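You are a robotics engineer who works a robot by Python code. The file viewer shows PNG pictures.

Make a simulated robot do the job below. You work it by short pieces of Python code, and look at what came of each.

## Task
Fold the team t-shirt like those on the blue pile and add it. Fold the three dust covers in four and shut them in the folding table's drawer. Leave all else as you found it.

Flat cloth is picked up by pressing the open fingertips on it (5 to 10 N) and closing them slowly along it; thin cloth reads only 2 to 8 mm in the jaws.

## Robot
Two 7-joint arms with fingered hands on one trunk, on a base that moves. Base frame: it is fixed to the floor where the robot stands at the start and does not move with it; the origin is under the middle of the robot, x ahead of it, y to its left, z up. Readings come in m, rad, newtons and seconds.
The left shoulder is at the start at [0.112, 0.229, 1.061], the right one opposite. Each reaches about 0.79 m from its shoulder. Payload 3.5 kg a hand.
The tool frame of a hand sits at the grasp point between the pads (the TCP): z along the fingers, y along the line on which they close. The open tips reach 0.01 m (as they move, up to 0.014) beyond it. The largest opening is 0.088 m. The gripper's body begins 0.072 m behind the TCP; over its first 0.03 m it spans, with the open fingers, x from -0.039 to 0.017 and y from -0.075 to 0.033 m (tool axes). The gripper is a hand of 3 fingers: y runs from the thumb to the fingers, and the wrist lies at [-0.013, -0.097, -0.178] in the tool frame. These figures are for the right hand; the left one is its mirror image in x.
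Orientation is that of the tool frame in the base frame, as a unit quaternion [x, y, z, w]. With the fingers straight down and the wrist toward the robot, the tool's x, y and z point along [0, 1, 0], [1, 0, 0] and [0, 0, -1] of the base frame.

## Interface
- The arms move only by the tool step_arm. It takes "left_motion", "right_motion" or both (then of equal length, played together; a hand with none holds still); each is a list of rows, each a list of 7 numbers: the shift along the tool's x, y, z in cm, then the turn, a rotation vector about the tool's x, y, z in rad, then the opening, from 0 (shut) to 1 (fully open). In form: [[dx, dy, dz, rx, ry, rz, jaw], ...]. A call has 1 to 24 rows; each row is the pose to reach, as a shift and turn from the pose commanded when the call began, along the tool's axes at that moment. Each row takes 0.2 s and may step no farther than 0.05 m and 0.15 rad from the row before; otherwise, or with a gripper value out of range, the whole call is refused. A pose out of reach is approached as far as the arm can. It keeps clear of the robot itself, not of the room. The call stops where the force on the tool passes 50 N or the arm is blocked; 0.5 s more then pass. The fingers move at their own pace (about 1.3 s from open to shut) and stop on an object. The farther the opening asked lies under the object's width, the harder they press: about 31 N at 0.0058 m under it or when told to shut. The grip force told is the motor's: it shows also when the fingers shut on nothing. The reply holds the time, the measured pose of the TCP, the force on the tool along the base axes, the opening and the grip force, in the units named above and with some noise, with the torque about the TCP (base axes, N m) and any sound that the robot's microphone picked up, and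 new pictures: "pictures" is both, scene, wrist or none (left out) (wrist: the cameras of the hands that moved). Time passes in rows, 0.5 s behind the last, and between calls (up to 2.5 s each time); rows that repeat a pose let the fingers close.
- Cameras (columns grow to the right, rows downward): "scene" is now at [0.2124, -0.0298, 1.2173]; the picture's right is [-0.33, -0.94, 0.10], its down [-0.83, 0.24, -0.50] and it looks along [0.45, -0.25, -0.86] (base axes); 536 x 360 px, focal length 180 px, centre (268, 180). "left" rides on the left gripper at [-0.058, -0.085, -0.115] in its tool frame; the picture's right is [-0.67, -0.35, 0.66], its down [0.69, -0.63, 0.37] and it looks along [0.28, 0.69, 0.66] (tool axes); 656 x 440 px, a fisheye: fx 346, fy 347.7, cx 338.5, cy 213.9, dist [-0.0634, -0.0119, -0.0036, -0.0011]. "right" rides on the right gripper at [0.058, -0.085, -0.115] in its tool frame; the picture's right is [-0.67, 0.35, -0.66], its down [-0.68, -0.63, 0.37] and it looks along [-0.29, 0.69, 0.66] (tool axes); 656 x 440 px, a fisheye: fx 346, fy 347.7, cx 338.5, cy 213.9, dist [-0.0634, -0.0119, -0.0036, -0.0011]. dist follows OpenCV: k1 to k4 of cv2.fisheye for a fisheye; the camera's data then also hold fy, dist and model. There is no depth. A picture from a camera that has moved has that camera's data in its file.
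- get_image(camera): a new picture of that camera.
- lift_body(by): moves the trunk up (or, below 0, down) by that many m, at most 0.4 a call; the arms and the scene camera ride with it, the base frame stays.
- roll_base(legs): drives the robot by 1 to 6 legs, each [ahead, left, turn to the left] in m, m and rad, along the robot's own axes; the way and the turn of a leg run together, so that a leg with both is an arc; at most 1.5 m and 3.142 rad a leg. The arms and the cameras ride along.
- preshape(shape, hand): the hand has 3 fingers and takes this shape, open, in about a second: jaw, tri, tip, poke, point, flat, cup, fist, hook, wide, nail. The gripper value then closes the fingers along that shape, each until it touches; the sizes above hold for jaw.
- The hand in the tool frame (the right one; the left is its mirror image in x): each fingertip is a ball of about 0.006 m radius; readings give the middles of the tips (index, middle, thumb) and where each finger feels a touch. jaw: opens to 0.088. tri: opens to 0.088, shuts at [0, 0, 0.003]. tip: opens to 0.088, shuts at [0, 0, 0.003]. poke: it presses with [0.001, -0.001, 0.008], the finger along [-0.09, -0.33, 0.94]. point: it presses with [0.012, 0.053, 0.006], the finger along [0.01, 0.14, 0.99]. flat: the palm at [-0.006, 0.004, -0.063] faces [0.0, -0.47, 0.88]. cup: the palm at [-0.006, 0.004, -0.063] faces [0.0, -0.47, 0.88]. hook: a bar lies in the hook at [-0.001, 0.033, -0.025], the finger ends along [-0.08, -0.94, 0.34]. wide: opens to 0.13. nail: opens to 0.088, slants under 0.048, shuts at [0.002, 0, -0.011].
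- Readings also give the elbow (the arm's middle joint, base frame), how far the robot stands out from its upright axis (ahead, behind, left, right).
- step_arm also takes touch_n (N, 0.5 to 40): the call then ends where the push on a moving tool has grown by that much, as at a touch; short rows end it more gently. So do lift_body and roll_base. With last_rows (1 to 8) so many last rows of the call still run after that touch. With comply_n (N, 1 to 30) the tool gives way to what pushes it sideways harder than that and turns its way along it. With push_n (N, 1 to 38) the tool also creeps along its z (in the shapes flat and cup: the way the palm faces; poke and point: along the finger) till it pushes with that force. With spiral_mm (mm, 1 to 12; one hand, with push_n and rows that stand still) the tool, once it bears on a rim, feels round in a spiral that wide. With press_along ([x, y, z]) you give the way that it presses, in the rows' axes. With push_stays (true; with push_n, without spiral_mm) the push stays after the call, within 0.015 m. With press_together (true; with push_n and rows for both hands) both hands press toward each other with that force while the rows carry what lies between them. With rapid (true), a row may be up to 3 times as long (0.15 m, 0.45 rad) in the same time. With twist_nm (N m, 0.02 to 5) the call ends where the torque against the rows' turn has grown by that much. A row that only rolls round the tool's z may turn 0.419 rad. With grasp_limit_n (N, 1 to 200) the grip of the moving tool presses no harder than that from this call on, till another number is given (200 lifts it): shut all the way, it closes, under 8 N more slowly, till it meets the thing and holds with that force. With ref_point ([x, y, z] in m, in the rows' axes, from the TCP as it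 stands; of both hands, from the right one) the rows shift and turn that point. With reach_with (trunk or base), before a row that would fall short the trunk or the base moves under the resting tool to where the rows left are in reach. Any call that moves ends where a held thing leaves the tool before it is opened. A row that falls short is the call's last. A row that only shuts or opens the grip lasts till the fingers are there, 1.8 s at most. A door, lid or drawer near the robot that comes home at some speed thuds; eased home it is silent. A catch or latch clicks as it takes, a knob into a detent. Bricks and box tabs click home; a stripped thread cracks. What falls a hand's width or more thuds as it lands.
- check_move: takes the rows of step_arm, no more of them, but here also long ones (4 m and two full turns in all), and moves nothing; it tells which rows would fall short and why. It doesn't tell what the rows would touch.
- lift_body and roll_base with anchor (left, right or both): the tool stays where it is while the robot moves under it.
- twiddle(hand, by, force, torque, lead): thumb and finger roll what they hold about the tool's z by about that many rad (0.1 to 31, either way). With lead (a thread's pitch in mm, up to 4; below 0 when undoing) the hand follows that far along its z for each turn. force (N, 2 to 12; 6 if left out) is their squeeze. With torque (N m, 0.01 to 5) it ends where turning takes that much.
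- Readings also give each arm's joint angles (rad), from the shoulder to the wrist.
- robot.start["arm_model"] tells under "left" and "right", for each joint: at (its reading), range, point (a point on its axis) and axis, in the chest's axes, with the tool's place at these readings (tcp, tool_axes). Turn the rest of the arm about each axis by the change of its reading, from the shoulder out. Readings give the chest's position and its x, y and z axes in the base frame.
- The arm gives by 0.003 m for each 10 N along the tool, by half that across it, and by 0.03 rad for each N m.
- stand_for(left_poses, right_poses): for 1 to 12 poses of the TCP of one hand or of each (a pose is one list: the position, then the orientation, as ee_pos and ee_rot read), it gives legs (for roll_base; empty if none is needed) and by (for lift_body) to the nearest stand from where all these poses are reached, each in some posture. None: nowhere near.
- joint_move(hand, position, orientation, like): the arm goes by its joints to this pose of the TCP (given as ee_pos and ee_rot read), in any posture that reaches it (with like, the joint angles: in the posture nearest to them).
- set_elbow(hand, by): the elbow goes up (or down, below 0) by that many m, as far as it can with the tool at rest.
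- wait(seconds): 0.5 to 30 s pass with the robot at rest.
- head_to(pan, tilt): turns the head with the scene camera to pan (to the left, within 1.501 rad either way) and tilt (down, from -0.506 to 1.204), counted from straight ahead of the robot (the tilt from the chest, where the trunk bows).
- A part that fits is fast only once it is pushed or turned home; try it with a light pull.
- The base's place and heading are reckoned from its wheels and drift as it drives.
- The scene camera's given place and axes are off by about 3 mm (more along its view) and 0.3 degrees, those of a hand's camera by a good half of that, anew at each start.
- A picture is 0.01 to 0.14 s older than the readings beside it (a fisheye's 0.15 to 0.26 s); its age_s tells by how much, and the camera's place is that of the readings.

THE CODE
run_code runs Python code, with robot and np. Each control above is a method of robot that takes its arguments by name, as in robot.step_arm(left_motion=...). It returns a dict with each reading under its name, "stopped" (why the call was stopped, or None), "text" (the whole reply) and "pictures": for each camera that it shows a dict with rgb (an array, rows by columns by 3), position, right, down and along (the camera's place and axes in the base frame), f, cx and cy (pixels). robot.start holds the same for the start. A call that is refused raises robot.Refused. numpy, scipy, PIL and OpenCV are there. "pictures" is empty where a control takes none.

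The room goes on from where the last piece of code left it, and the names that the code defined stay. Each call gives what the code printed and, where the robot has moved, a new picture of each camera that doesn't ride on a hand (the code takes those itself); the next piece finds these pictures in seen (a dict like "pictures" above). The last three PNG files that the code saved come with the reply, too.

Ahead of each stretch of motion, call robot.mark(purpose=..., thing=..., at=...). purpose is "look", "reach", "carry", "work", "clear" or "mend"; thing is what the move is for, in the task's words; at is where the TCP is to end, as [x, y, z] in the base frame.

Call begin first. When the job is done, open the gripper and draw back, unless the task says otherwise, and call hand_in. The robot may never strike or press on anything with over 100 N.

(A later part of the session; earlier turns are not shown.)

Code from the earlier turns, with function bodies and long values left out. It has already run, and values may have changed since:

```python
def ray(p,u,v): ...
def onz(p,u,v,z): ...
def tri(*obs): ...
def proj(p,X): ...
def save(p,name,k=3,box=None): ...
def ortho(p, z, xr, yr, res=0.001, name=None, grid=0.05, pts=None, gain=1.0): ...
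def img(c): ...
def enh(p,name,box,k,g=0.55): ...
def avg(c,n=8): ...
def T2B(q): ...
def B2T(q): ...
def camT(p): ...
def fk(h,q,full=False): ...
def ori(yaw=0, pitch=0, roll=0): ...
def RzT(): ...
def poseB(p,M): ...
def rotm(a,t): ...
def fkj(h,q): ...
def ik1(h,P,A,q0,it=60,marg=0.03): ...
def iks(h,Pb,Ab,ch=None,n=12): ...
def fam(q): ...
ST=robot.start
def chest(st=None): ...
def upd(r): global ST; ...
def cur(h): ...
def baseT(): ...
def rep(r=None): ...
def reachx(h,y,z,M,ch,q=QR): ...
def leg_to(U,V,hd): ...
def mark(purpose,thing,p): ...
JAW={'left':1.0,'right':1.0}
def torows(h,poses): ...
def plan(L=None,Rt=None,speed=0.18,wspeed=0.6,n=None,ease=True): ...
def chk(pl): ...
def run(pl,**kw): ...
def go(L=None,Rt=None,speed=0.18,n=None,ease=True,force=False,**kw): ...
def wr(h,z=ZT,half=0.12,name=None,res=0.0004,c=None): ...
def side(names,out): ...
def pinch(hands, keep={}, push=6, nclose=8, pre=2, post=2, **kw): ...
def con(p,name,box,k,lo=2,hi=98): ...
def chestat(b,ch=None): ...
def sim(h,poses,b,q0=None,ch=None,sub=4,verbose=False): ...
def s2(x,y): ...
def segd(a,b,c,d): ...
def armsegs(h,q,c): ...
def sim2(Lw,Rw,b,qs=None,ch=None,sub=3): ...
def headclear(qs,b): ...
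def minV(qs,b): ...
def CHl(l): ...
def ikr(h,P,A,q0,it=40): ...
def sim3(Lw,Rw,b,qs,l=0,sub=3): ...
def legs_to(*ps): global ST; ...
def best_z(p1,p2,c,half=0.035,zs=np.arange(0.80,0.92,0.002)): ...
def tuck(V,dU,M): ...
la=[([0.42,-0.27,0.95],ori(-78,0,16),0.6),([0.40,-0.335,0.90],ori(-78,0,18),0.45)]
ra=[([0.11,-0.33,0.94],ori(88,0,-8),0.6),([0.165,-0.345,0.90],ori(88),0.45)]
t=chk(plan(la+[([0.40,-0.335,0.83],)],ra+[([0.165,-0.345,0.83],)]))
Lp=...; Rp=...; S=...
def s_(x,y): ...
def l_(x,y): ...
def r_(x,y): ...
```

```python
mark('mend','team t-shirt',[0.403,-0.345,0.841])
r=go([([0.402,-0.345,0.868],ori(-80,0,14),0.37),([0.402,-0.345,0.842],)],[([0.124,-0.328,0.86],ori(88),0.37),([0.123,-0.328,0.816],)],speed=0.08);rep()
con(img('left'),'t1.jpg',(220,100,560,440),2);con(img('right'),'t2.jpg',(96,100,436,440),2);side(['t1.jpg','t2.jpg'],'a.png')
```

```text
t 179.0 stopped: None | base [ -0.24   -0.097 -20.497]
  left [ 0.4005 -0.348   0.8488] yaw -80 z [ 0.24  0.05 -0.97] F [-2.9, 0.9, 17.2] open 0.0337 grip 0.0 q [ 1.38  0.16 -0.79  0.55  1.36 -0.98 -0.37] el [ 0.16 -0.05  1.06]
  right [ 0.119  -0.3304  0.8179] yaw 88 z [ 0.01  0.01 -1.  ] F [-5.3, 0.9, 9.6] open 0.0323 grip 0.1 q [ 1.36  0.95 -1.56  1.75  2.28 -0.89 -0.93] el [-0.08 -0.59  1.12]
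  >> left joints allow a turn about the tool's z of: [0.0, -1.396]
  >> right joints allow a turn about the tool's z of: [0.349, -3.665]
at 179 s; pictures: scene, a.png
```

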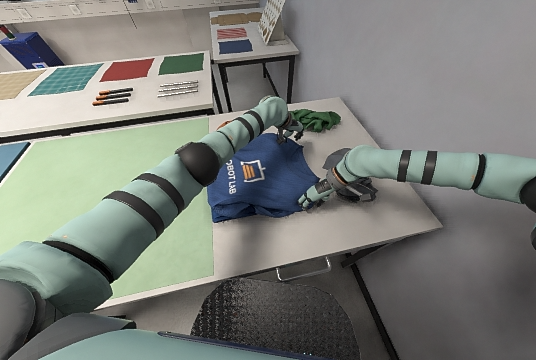

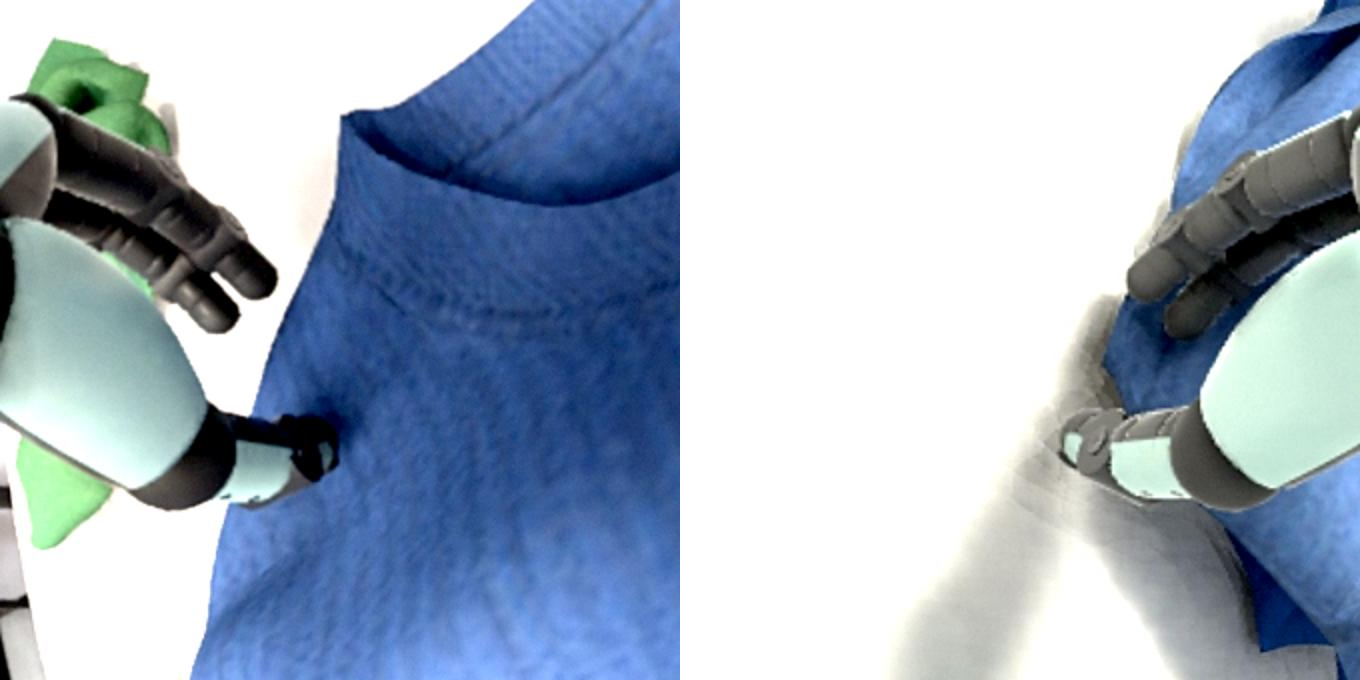

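```python
mark('mend','team t-shirt',[0.40,-0.32,0.92])
r=pinch(['left','right'],{'left':-1.0,'right':0.7},pre=4,nclose=6,push=4);rep()
print(ST['left_fingertips'],ST['right_fingertips'])
con(img('left'),'t1.jpg',(220,100,560,440),2);con(img('right'),'t2.jpg',(96,100,436,440),2);side(['t1.jpg','t2.jpg'],'a.png')
pl_,pr_=cur('left')[0],cur('right')[0]
r=go([(pl_+[0,0.005,0.03],),([0.398,-0.31,0.905],)],[(pr_+[0.002,0.003,0.04],),([0.135,-0.305,0.90],)],speed=0.08);rep()
S=camT(avg('scene',3));con(S,'b.png',(170,90,420,260),5)
con(img('left'),'t3.jpg',(0,0,656,440),1.1);con(img('right'),'t4.jpg',(0,0,656,440),1.1);side(['t3.jpg','t4.jpg'],'c.png')
```

```text
t 182.1 stopped: None | base [ -0.239  -0.097 -20.497]
  left [ 0.3968 -0.3341  0.8518] yaw -80 z [ 0.24  0.04 -0.97] F [-1.2, -2.7, 5.9] open 0.0002 grip 21.1 q [ 1.31  0.26 -0.8   0.77  1.32 -1.04 -0.24] el [ 0.17 -0.01  1.05]
  right [ 0.1217 -0.3204  0.819 ] yaw 88 z [ 0.  0. -1.] F [-0.3, 0.4, 0.4] open 0.0 grip 2.3 q [ 1.38  0.94 -1.57  1.77  2.24 -0.87 -0.88] el [-0.07 -0.59  1.12]
  >> left joints allow a turn about the tool's z of: [0.175, -1.571]
  >> right joints allow a turn about the tool's z of: [0.349, -3.665]
[[-0.0052, 0.0093, 0.0029], [0.0103, 0.0012, 0.004], [0.0003, -0.0015, 0.0033]] [[0.0055, 0.0019, 0.0028], [-0.0093, 0.0015, 0.004], [-0.0004, -0.0057, 0.0028]]
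t 186.6 stopped: None | base [ -0.239  -0.097 -20.497]
  left [ 0.3991 -0.309   0.9018] yaw -80 z [ 0.24  0.03 -0.97] F [-0.4, -0.2, 0.1] open 0.0002 grip 30.8 q [ 1.3   0.39 -0.77  1.01  1.37 -1.2  -0.09] el [0.19 0.02 1.06]
  right [ 0.1362 -0.306   0.8984] yaw 88 z [ 0. -0. -1.] F [0.7, -0.1, -0.3] open 0.0 grip 30.5 q [ 1.55  0.97 -1.53  1.83  2.36 -0.96 -0.74] el [-0.06 -0.58  1.16]
  >> left joints allow a turn about the tool's z of: [0.524, -1.92]
  >> right joints allow a turn about the tool's z of: [0.524, -3.84]
at 191 s; pictures: scene, a.png, b.png, c.png
```

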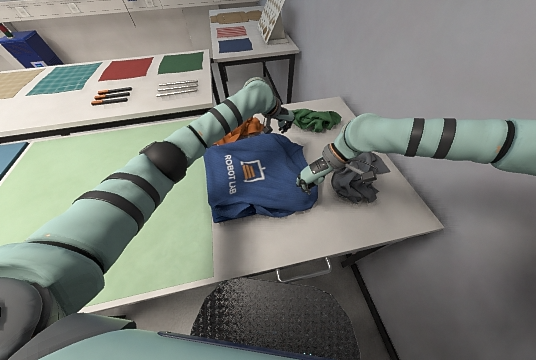

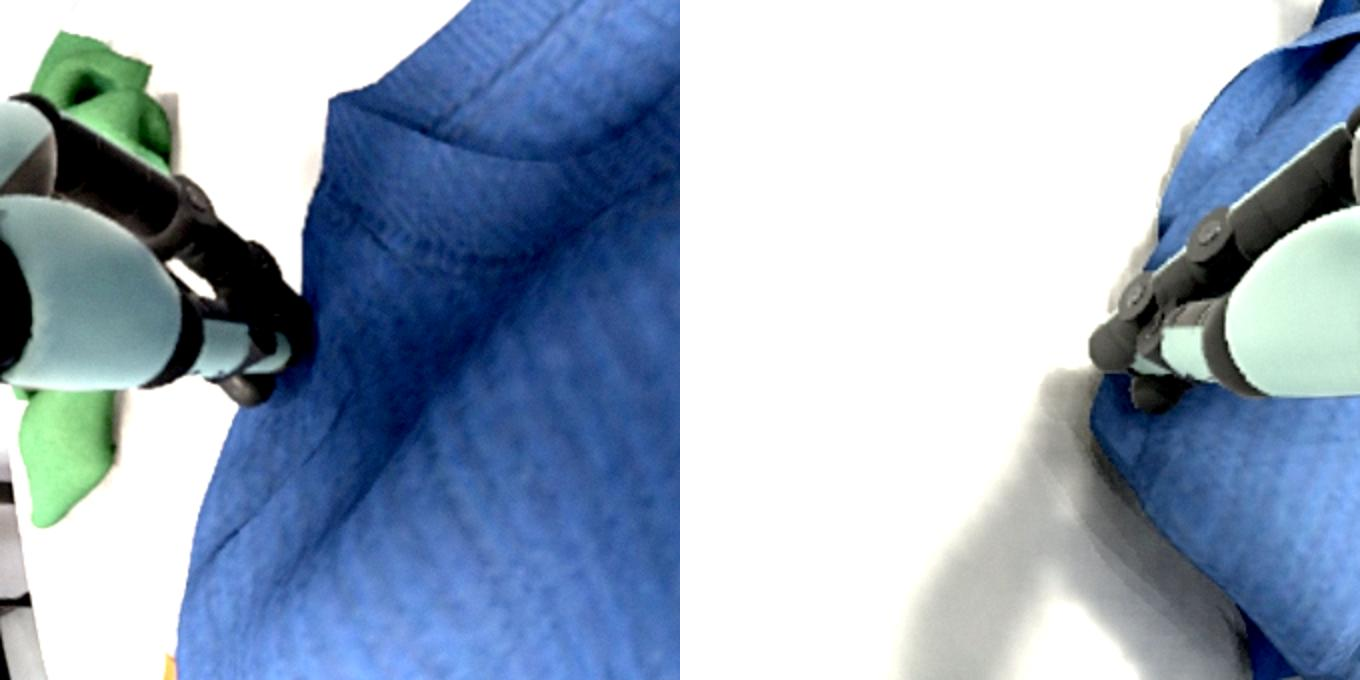

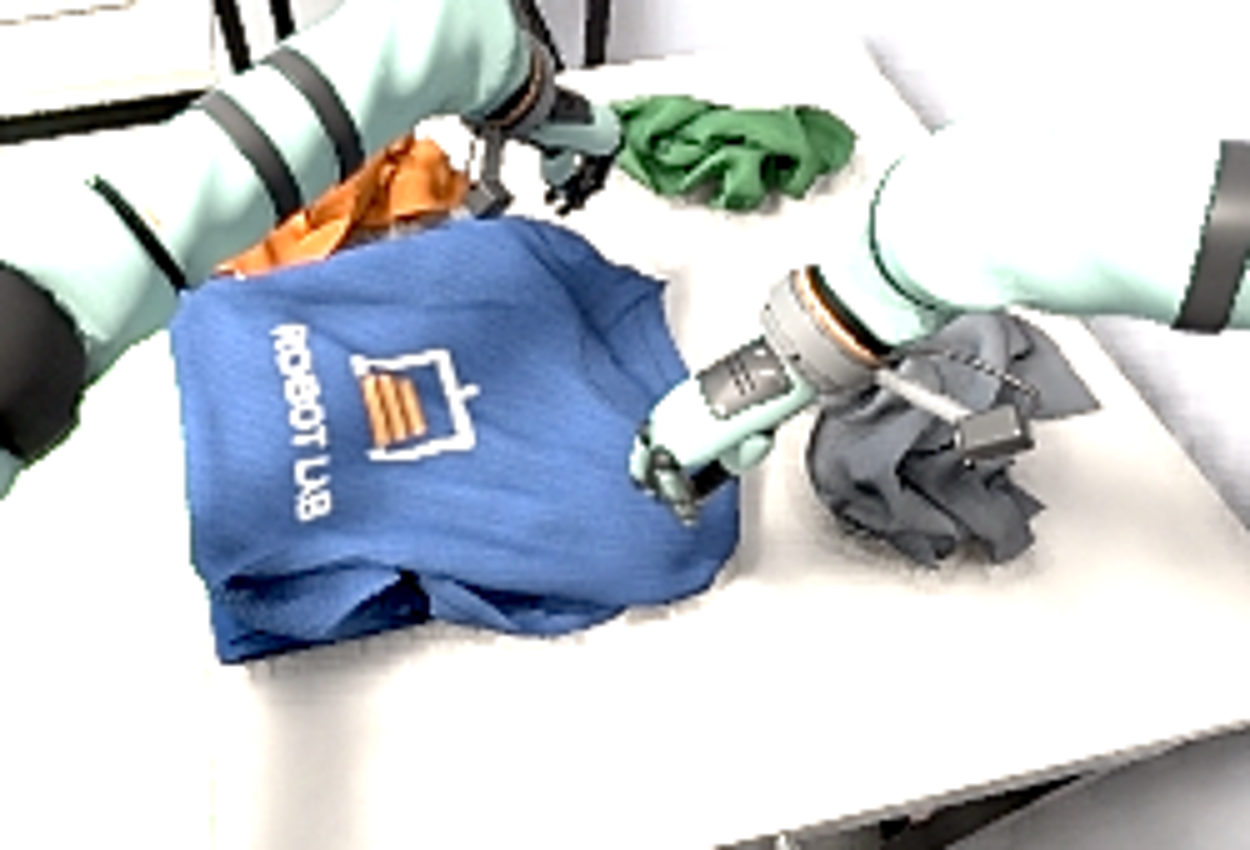

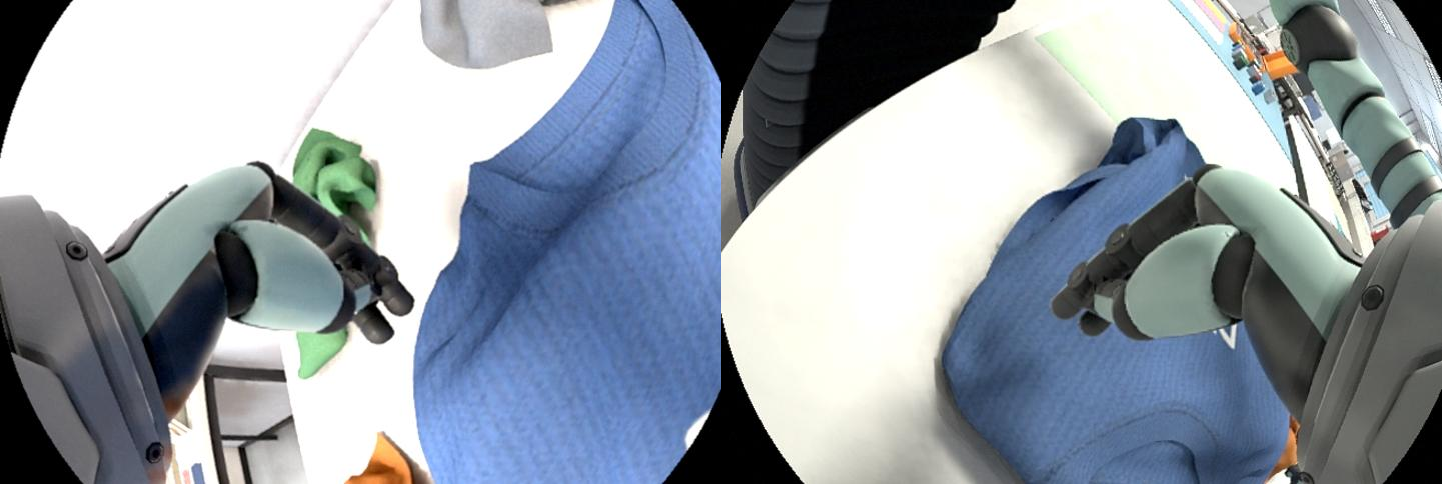

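```python
mark('mend','team t-shirt',[0.39,-0.322,0.87])
la=[([0.392,-0.322,0.895],ori(-40,0,6),0.42),([0.392,-0.322,0.875],ori(-20),0.44)]
ra=[([0.17,-0.325,0.895],ori(45),0.42),([0.186,-0.33,0.875],ori(15),0.44)]
t=chk(plan(la+[([0.392,-0.322,0.845],)],ra+[([0.186,-0.33,0.845],)]));print(t)
if 'short' not in t:
    r=go(la,ra,speed=0.15);rep()
    Lp=wr('left',z=0.848,name='t1.jpg',half=0.09,res=0.0003);Rp=wr('right',z=0.842,name='t2.jpg',half=0.09,res=0.0003);side(['t1.jpg','t2.jpg'],'a.png')
    con(Lp,'t3.jpg',(0,0,656,440),1.1);con(Rp,'t4.jpg',(0,0,656,440),1.1);side(['t3.jpg','t4.jpg'],'c.png')
```

```text
every row is in reach
t 195.7 stopped: None | base [ -0.239  -0.097 -20.497]
  left [ 0.3923 -0.3227  0.8752] yaw -20 z [-0.01  0.   -1.  ] F [0.4, -0.5, 0.5] open 0.0371 grip 0.0 q [ 1.31  0.23 -0.82  0.96  0.92 -1.47  1.31] el [ 0.17 -0.02  1.05]
  right [ 0.1858 -0.3299  0.8775] yaw 15 z [ 0.  0. -1.] F [-0.1, -0.5, 0.1] open 0.0146 grip 0.2 q [ 1.63  0.96 -1.72  2.04  1.03 -0.9   1.45] el [-0.06 -0.58  1.18]
  >> left joints allow a turn about the tool's z of: [1.047, -0.698]
  >> right joints allow a turn about the tool's z of: [1.222, -0.349]
at 198 s; pictures: scene, a.png, c.png
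```

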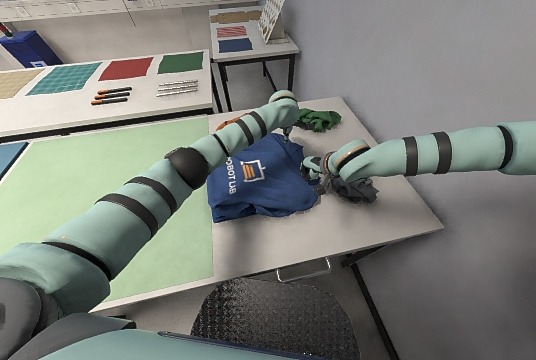

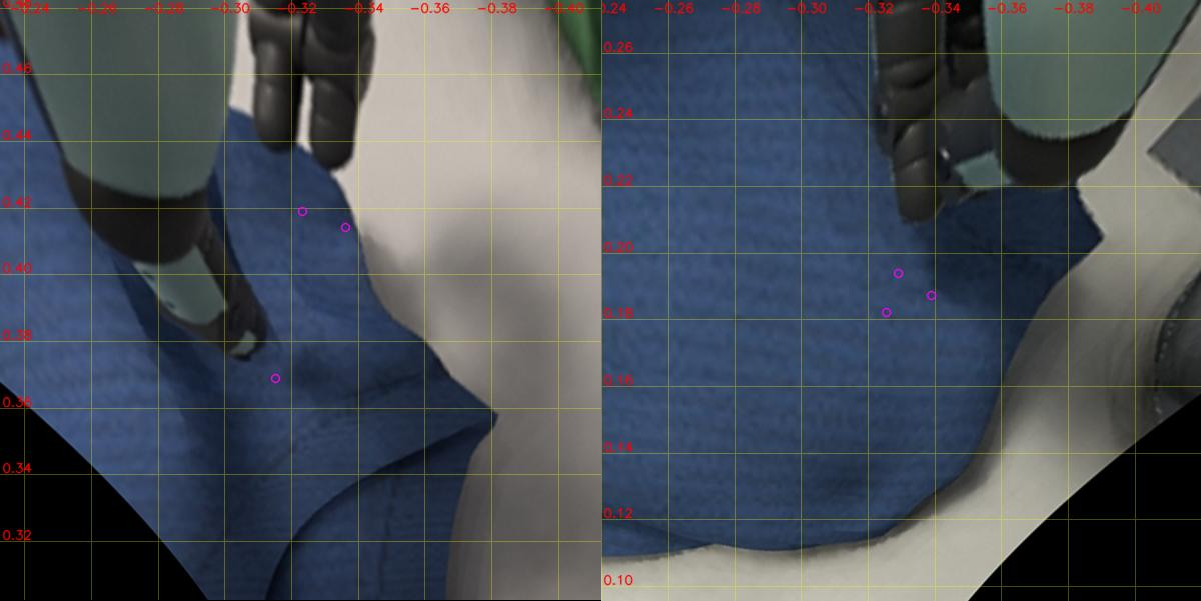

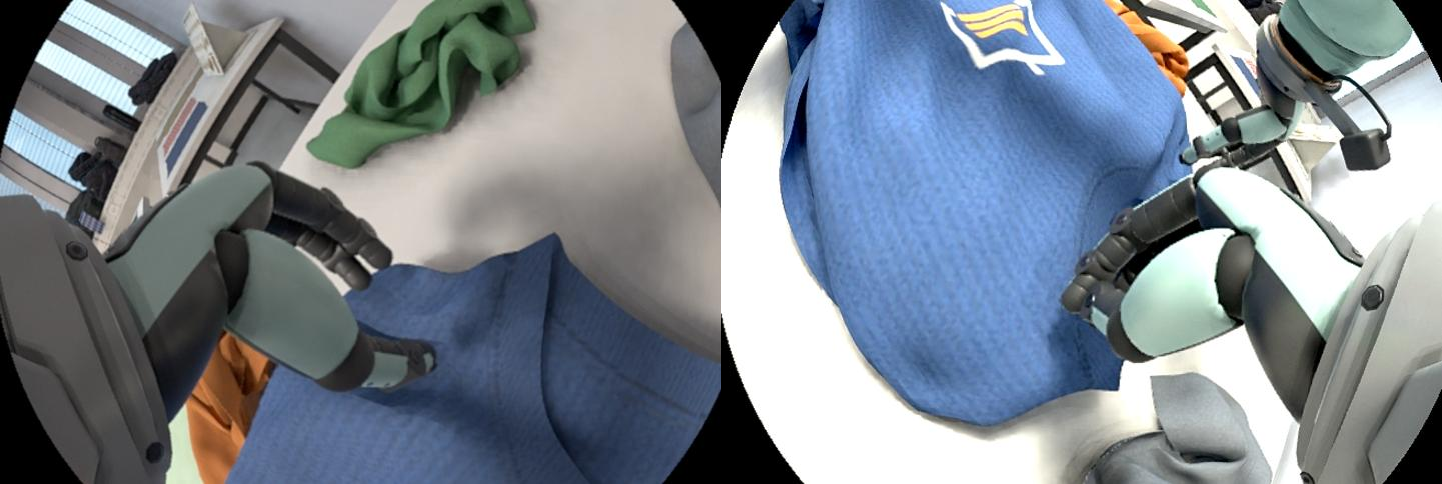

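```python
mark('mend','team t-shirt',[0.186,-0.33,0.877])
r=upd(robot.step_arm(right_motion=[[0,0,0,0,0,0,1.0]]));JAW['right']=1.0;rep();print(ST['right_fingertips'])
con(img('right'),'a.png',(96,100,536,440),2)
```

```text
t 200.0 stopped: None | base [ -0.239  -0.097 -20.497]
  left [ 0.3923 -0.3228  0.8754] yaw -20 z [-0.  0. -1.] F [-0.3, 0.9, 0.6] open 0.0371 grip 0.0 q [ 1.31  0.23 -0.82  0.96  0.92 -1.47  1.31] el [ 0.17 -0.02  1.05]
  right [ 0.1857 -0.33    0.8776] yaw 15 z [ 0.  0. -1.] F [0.7, 0.3, 0.5] open 0.0862 grip 0.0 q [ 1.63  0.96 -1.72  2.04  1.03 -0.9   1.45] el [-0.06 -0.58  1.18]
  >> right joints allow a turn about the tool's z of: [1.222, -0.349]
[[0.0053, 0.0499, 0.0017], [-0.0098, 0.0494, 0.0037], [-0.0003, -0.0506, 0.0013]]
at 200 s; pictures: scene, a.png
```

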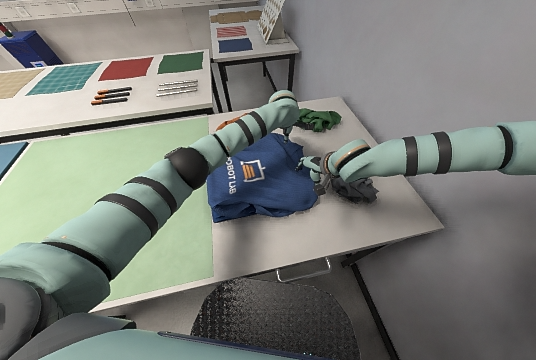

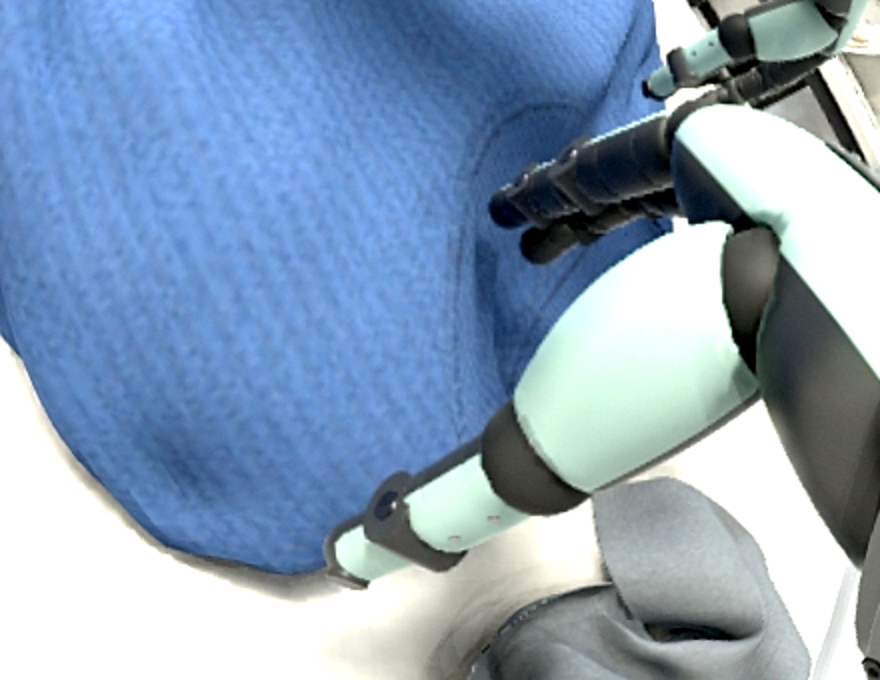

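```python
mark('mend','team t-shirt',[0.388,-0.318,0.85])
r=go([([0.388,-0.318,0.857],ori(-15),0.5)],[([0.19,-0.326,0.857],ori(12),0.5)],n=4,ease=False)
r=upd(robot.step_arm(left_motion=[[0,0,0,0,0,0,0.5]]*5,right_motion=[[0,0,0,0,0,0,0.5]]*5,push_n=6));rep();print(ST['left_fingertips'],ST['right_fingertips'])
con(img('left'),'t1.jpg',(220,100,560,440),2);con(img('right'),'t2.jpg',(96,100,436,440),2);side(['t1.jpg','t2.jpg'],'a.png')
```

```text
t 202.5 stopped: stopped in row 1 (right hand): the held thing left the tool; the commanded pose is now the measured one | base [ -0.239  -0.097 -20.497]
  left [ 0.3872 -0.3179  0.8575] yaw -15 z [-0.  0. -1.] F [-0.5, 1.0, 0.1] open 0.0429 grip 0.0 q [ 1.28  0.22 -0.83  0.97  0.86 -1.5   1.42] el [ 0.16 -0.02  1.03]
  right [ 0.1907 -0.3266  0.8552] yaw 12 z [-0.    0.01 -1.  ] F [0.0, -0.4, 0.3] open 0.0431 grip 0.0 q [ 1.58  0.91 -1.7   2.    0.98 -0.94  1.53] el [-0.05 -0.57  1.16]
  >> left joints allow a turn about the tool's z of: [1.222, -0.524]
  >> right joints allow a turn about the tool's z of: [1.222, -0.349]
  >> stopped in row 1 (right hand): the held thing left the tool; the commanded pose is now the measured one
[[-0.0061, 0.0288, 0.0032], [0.0091, 0.0282, 0.0027], [0.0001, -0.0282, 0.0031]] [[0.0049, 0.0291, 0.003], [-0.0085, 0.0278, 0.0036], [-0.0005, -0.0288, 0.0019]]
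at 203 s; pictures: scene, a.png
```

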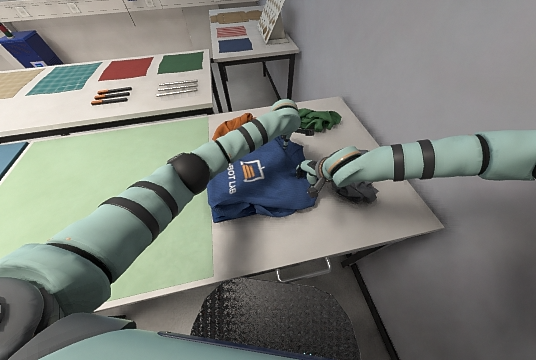

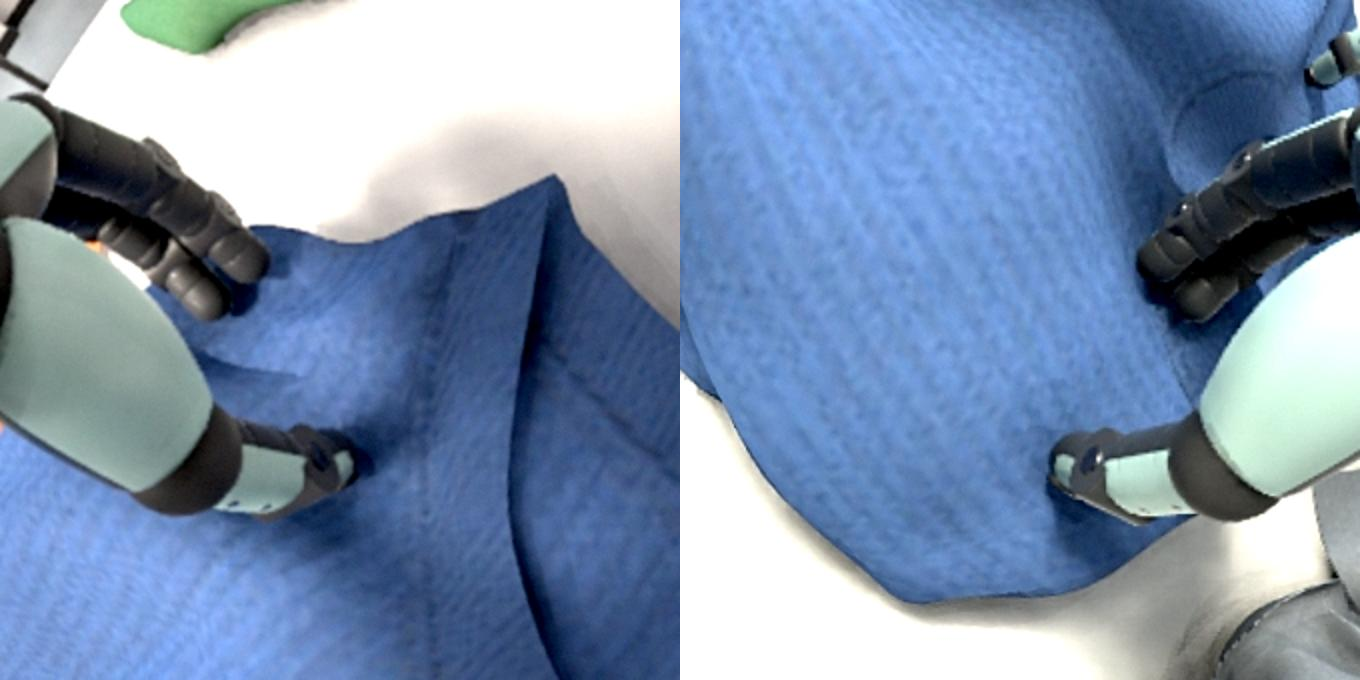

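```python
r=pinch(['left','right'],{'left':-0.3,'right':0.3},pre=6,nclose=8,push=6);rep();print(ST['left_fingertips'],ST['right_fingertips'])
con(img('left'),'t1.jpg',(220,100,560,440),2);con(img('right'),'t2.jpg',(96,100,436,440),2);side(['t1.jpg','t2.jpg'],'a.png')
```

```text
t 208.2 stopped: None | base [ -0.239  -0.097 -20.497]
  left [ 0.3803 -0.3149  0.8497] yaw -15 z [ 0.01 -0.   -1.  ] F [2.4, 0.8, 6.4] open 0.0043 grip 30.7 q [ 1.25  0.22 -0.84  1.    0.84 -1.5   1.44] el [ 0.16 -0.02  1.03]
  right [ 0.1967 -0.3253  0.8508] yaw 12 z [ 0.  0. -1.] F [-0.2, -2.3, 6.1] open 0.0058 grip 30.6 q [ 1.57  0.89 -1.7   1.96  0.97 -0.92  1.52] el [-0.04 -0.57  1.16]
  >> left joints allow a turn about the tool's z of: [1.222, -0.698]
  >> right joints allow a turn about the tool's z of: [1.222, -0.349]
[[-0.0051, 0.0076, 0.0026], [0.0098, 0.0071, 0.0019], [-0.0011, -0.0036, 0.0006]] [[0.005, 0.0082, 0.0031], [-0.0082, 0.0062, 0.0025], [0.0015, -0.0032, -0.0003]]
at 208 s; pictures: scene, a.png
```

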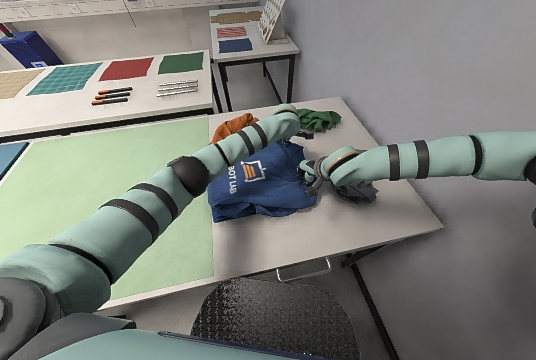

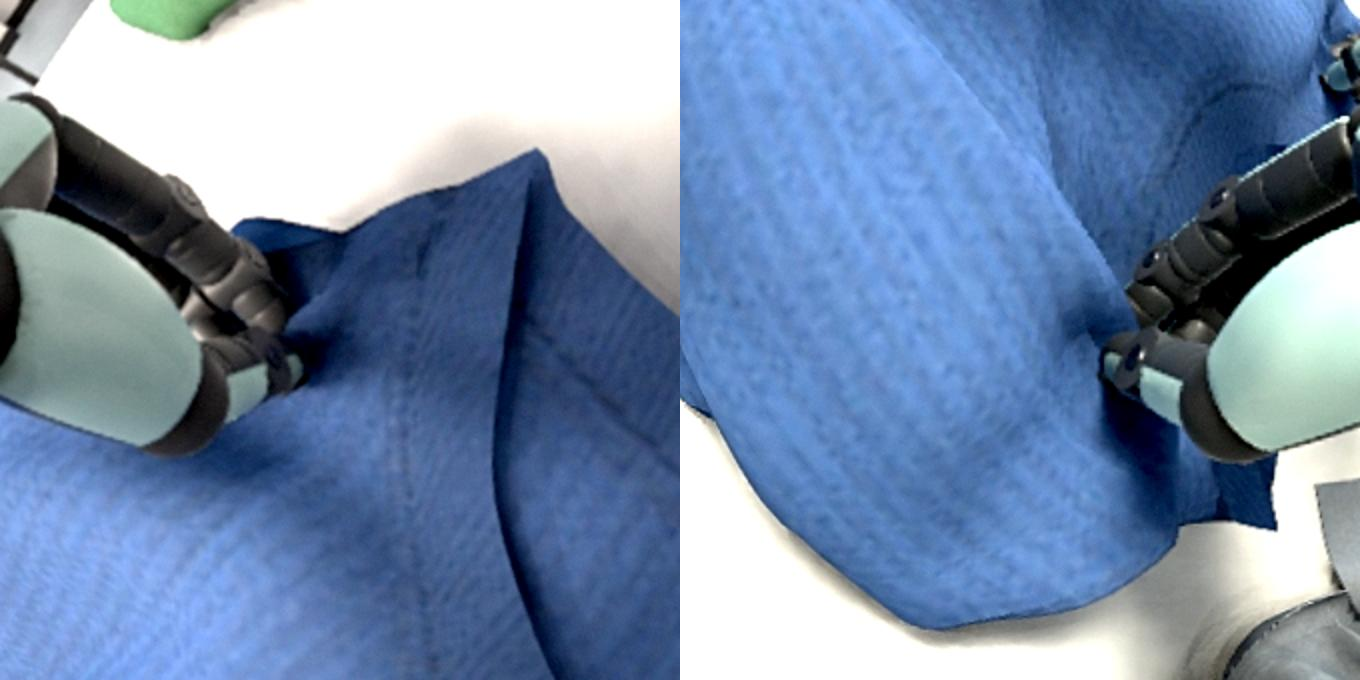

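```python
mark('mend','team t-shirt',[0.382,-0.10,1.03])
la=[([0.382,-0.305,0.91],),([0.384,-0.23,0.99],),([0.384,-0.10,1.03],ori(-20))]
ra=[([0.195,-0.315,0.91],),([0.19,-0.24,0.99],),([0.188,-0.11,1.03],ori(22))]
r=go(la,ra,speed=0.12);rep()
S=camT(avg('scene',3));con(S,'b.png',(150,50,420,260),5)
con(img('left'),'t3.jpg',(0,0,656,440),1.1);con(img('right'),'t4.jpg',(0,0,656,440),1.1);side(['t3.jpg','t4.jpg'],'c.png')
```

```text
t 211.8 stopped: None | base [ -0.239  -0.097 -20.497]
  left [ 0.3842 -0.0999  1.0261] yaw -20 z [-0.  0. -1.] F [-1.1, 0.3, 1.3] open 0.0002 grip 31.4 q [ 1.08  0.81 -0.41  1.77  1.49 -2.11  1.44] el [0.19 0.17 1.06]
  right [ 0.1909 -0.1077  1.0271] yaw 22 z [-0.    0.01 -1.  ] F [0.6, 1.0, -0.3] open 0.0 grip 30.8 q [ 2.09  0.49 -1.52  1.86  1.59 -1.16  1.58] el [ 0.02 -0.42  1.28]
  >> left joints allow a turn about the tool's z of: [2.094, -1.745]
  >> right joints allow a turn about the tool's z of: [0.873, -1.745]
at 216 s; pictures: scene, b.png, c.png
```

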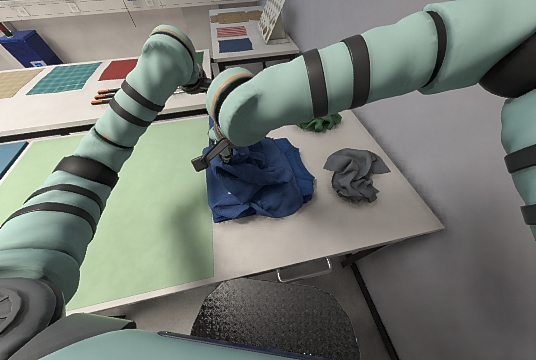

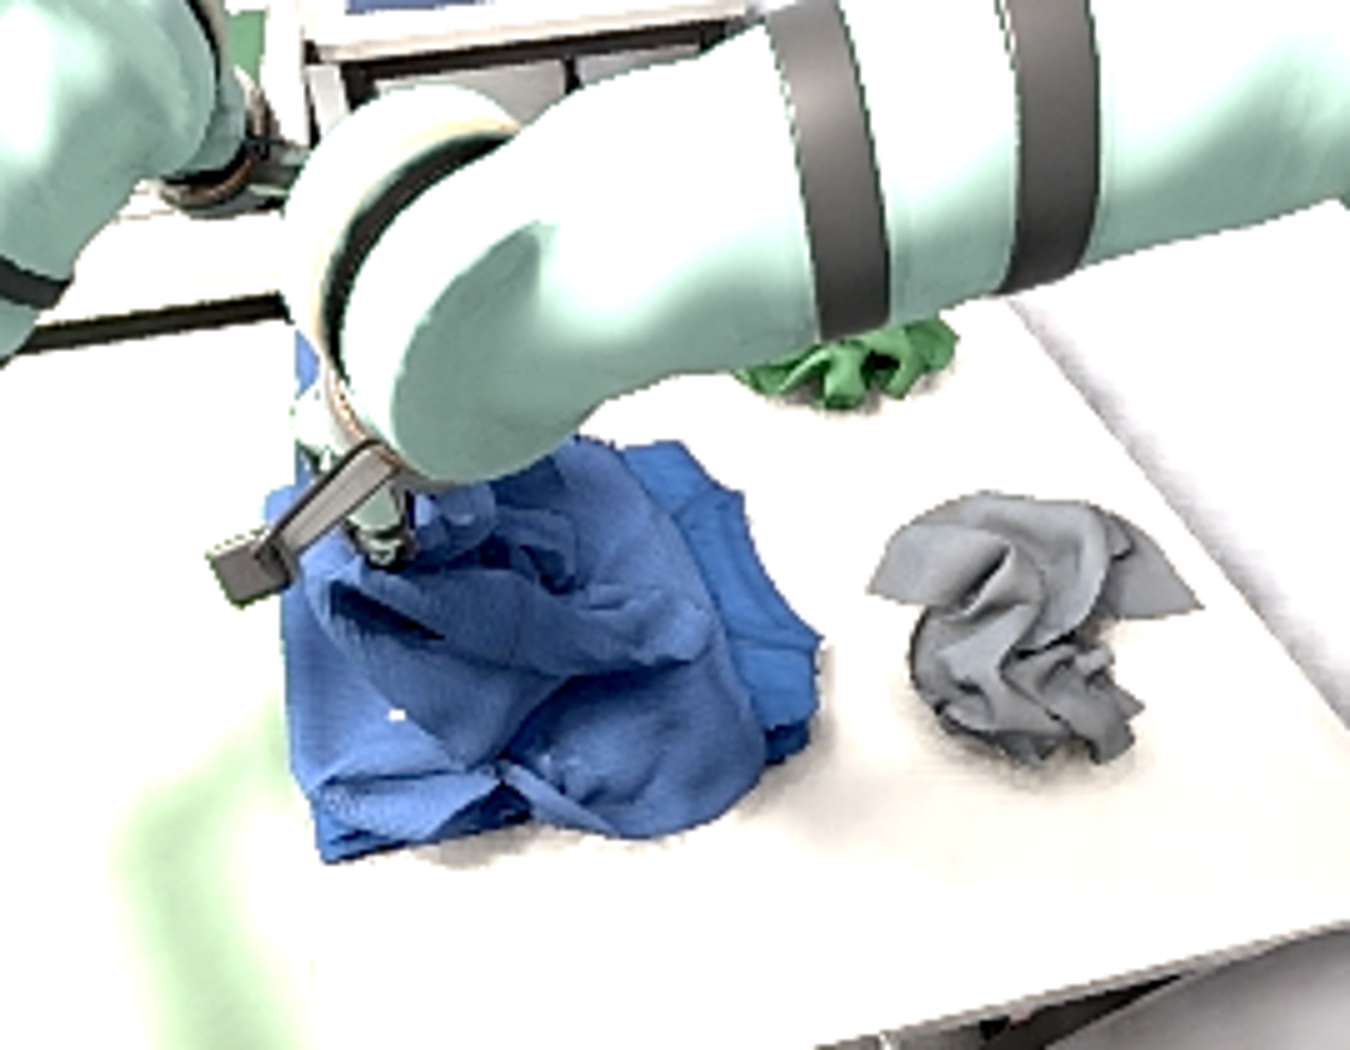

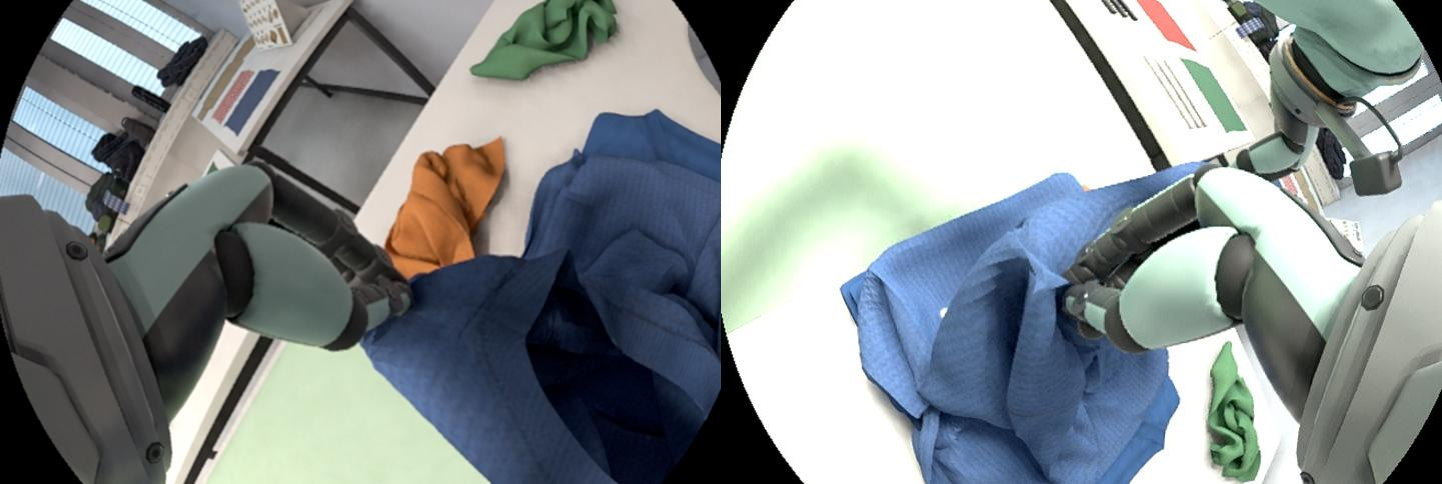

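```python
mark('mend','team t-shirt',[0.42,0.62,1.0])
r=go([([0.40,-0.02,1.05],),([0.418,0.05,1.04],)],[([0.203,-0.025,1.05],),([0.221,0.045,1.04],ori(18))],speed=0.13)
r=upd(robot.roll_base(legs=legs_to((-0.24,0.22,-20))));rep()
S=camT(avg('scene',2));save(S,'a.png',2.5)
con(img('left'),'t3.jpg',(0,0,656,440),1.1);con(img('right'),'t4.jpg',(0,0,656,440),1.1);side(['t3.jpg','t4.jpg'],'c.png')
```

```text
Traceback (most recent call last):
  File "code79", line 3, in <module>
    r=go([([0.40,-0.02,1.05],),([0.418,0.05,1.04],)],[([0.203,-0.025,1.05],),([0.221,0.045,1.04],ori(18))],speed=0.13)
  File "code14", line 47, in go
    if 'short' in t and not force: raise RuntimeError(t)
                                   ^^^^^^^^^^^^^^^^^^^^^
RuntimeError: right hand would fall short: row 8 (row 8: the arm would meet the robot's body; short by 0.011 m and 0.017 rad; the last pose is in reach with the trunk moved by 0.05 m; with reach_with the robot looks for a place from which the rows are in reach)
at 217 s; pictures: scene
```

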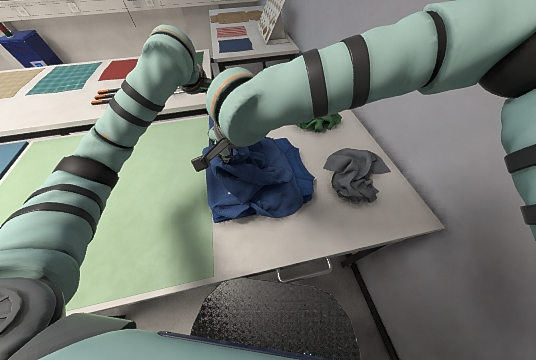

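```python
r=go([([0.418,-0.02,1.05],ori(-25))],[([0.221,-0.025,1.05],ori(40))],speed=0.13)
r=upd(robot.roll_base(legs=legs_to((-0.24,0.30,-20))));rep()
S=camT(avg('scene',2));save(S,'a.png',2.5)
con(img('left'),'t3.jpg',(0,0,656,440),1.1);con(img('right'),'t4.jpg',(0,0,656,440),1.1);side(['t3.jpg','t4.jpg'],'c.png')
```

```text
t 226.2 stopped: None | base [ -0.239   0.301 -20.325]
  left [0.4204 0.3829 1.0507] yaw -25 z [-0.  0. -1.] F [-1.4, -0.1, -0.2] open 0.0002 grip 31.2 q [ 1.01  0.94 -0.22  1.69  1.59 -2.02  1.11] el [0.18 0.61 1.06]
  right [0.2221 0.3756 1.0508] yaw 40 z [-0. -0. -1.] F [1.2, 0.1, 0.0] open 0.0 grip 30.5 q [ 2.05  0.26 -1.39  1.48  1.78 -1.11  1.03] el [0.04 0.04 1.25]
at 230 s; pictures: scene, a.png, c.png
```

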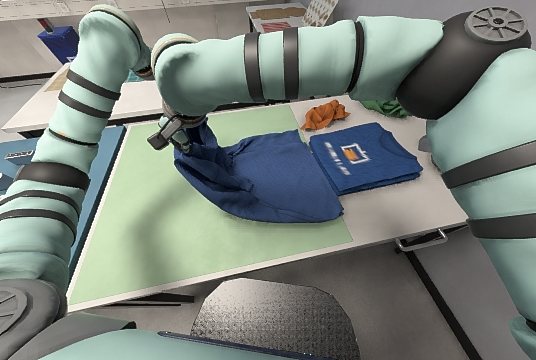

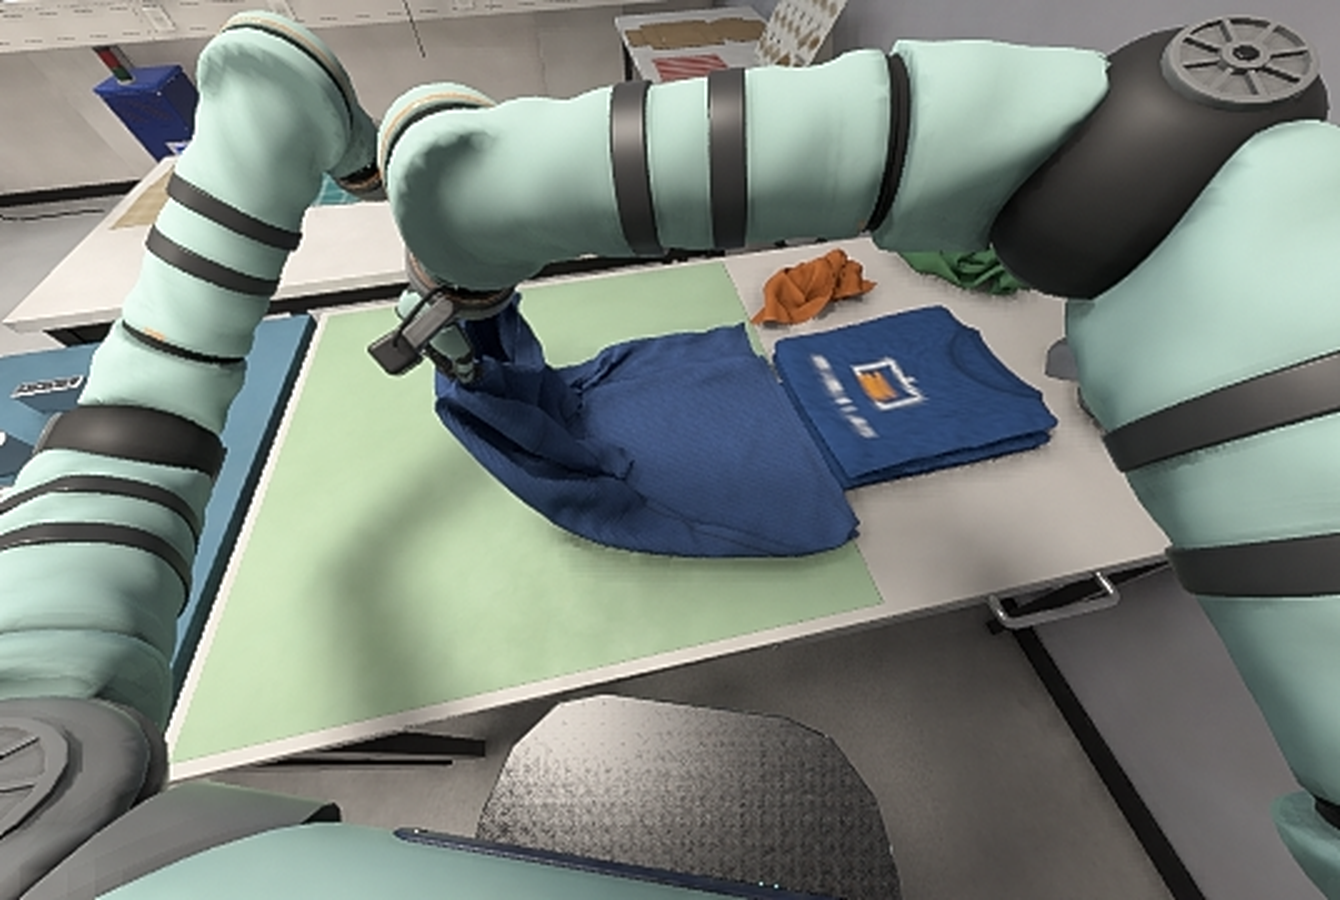

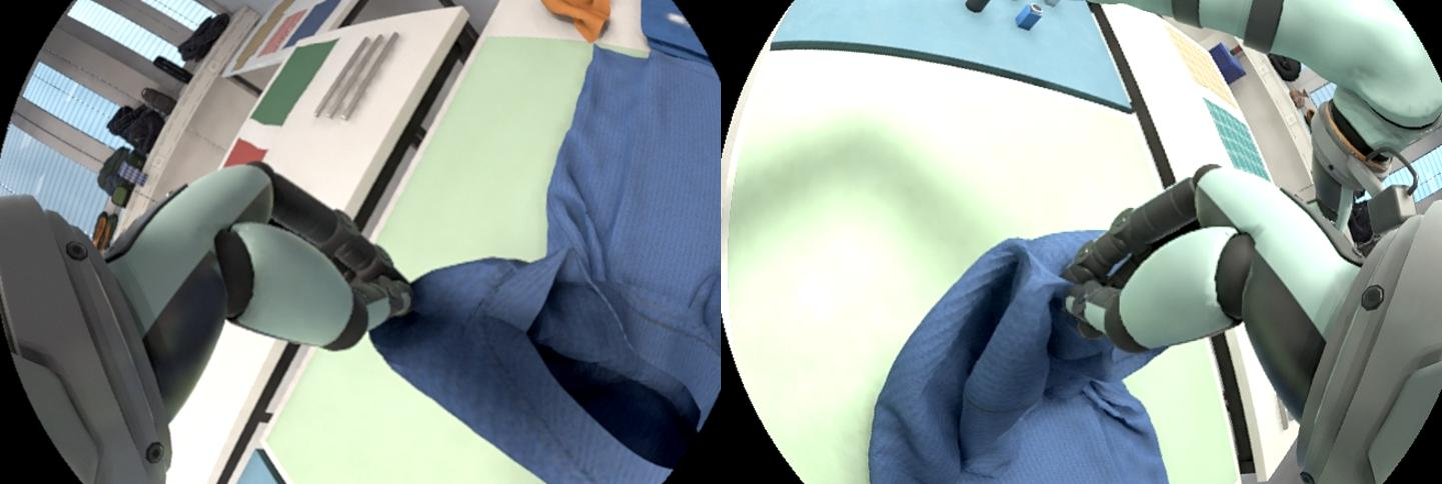

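```python
mark('mend','team t-shirt',[0.41,0.67,0.84])
r=upd(robot.roll_base(legs=legs_to((-0.238,0.52,-12)),anchor='both'));rep()
la=[([0.418,0.44,1.04],ori(-22)),([0.412,0.56,0.945],ori(-15,0,-18)),([0.41,0.675,0.84],ori(-8,0,-32))]
ra=[([0.215,0.435,1.04],ori(35)),([0.208,0.555,0.945],ori(28,0,-12)),([0.205,0.67,0.84],ori(28,0,-22))]
pl=plan(la,ra,speed=0.14);t=chk(pl);print(t)
if 'short' not in t:
    r=run(pl);rep()
    S=camT(avg('scene',2));save(S,'a.png',2.5)
    con(img('left'),'t3.jpg',(0,0,656,440),1.1);con(img('right'),'t4.jpg',(0,0,656,440),1.1);side(['t3.jpg','t4.jpg'],'c.png')
```

```text
t 236.5 stopped: None | base [ -0.233   0.521 -12.705]
  left [0.4186 0.3741 1.0503] yaw -25 z [ 0.  0. -1.] F [-2.0, -0.4, -0.5] open 0.0002 grip 31.1 q [ 1.54  0.28 -0.58  1.01  1.2  -1.77  1.09] el [0.18 0.64 1.12]
  right [0.2209 0.368  1.0503] yaw 40 z [-0.   -0.01 -1.  ] F [1.7, -0.8, -0.3] open 0.0 grip 30.9 q [ 1.8   1.08 -1.35  1.99  1.84 -1.09  0.77] el [-0.01  0.06  1.24]
every row is in reach
t 241.8 stopped: None | base [ -0.233   0.521 -12.705]
  left [0.4124 0.6774 0.8404] yaw -8 z [-0.07 -0.52 -0.85] F [-1.7, -1.2, -0.3] open 0.0002 grip 30.8 q [ 0.55  0.71 -0.1   1.46  1.38 -1.21  0.72] el [0.06 0.88 0.95]
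  right [0.204  0.6714 0.8382] yaw 28 z [ 0.17 -0.33 -0.93] F [2.3, -0.5, -0.2] open 0.0 grip 31.5 q [ 1.58 -0.25 -1.49  1.17  1.11 -1.66  1.58] el [0.05 0.4  1.07]
  >> left joints allow a turn about the tool's z of: [1.222, -1.745]
  >> right joints allow a turn about the tool's z of: [0.0, -1.222]
at 247 s; pictures: scene, a.png, c.png
```

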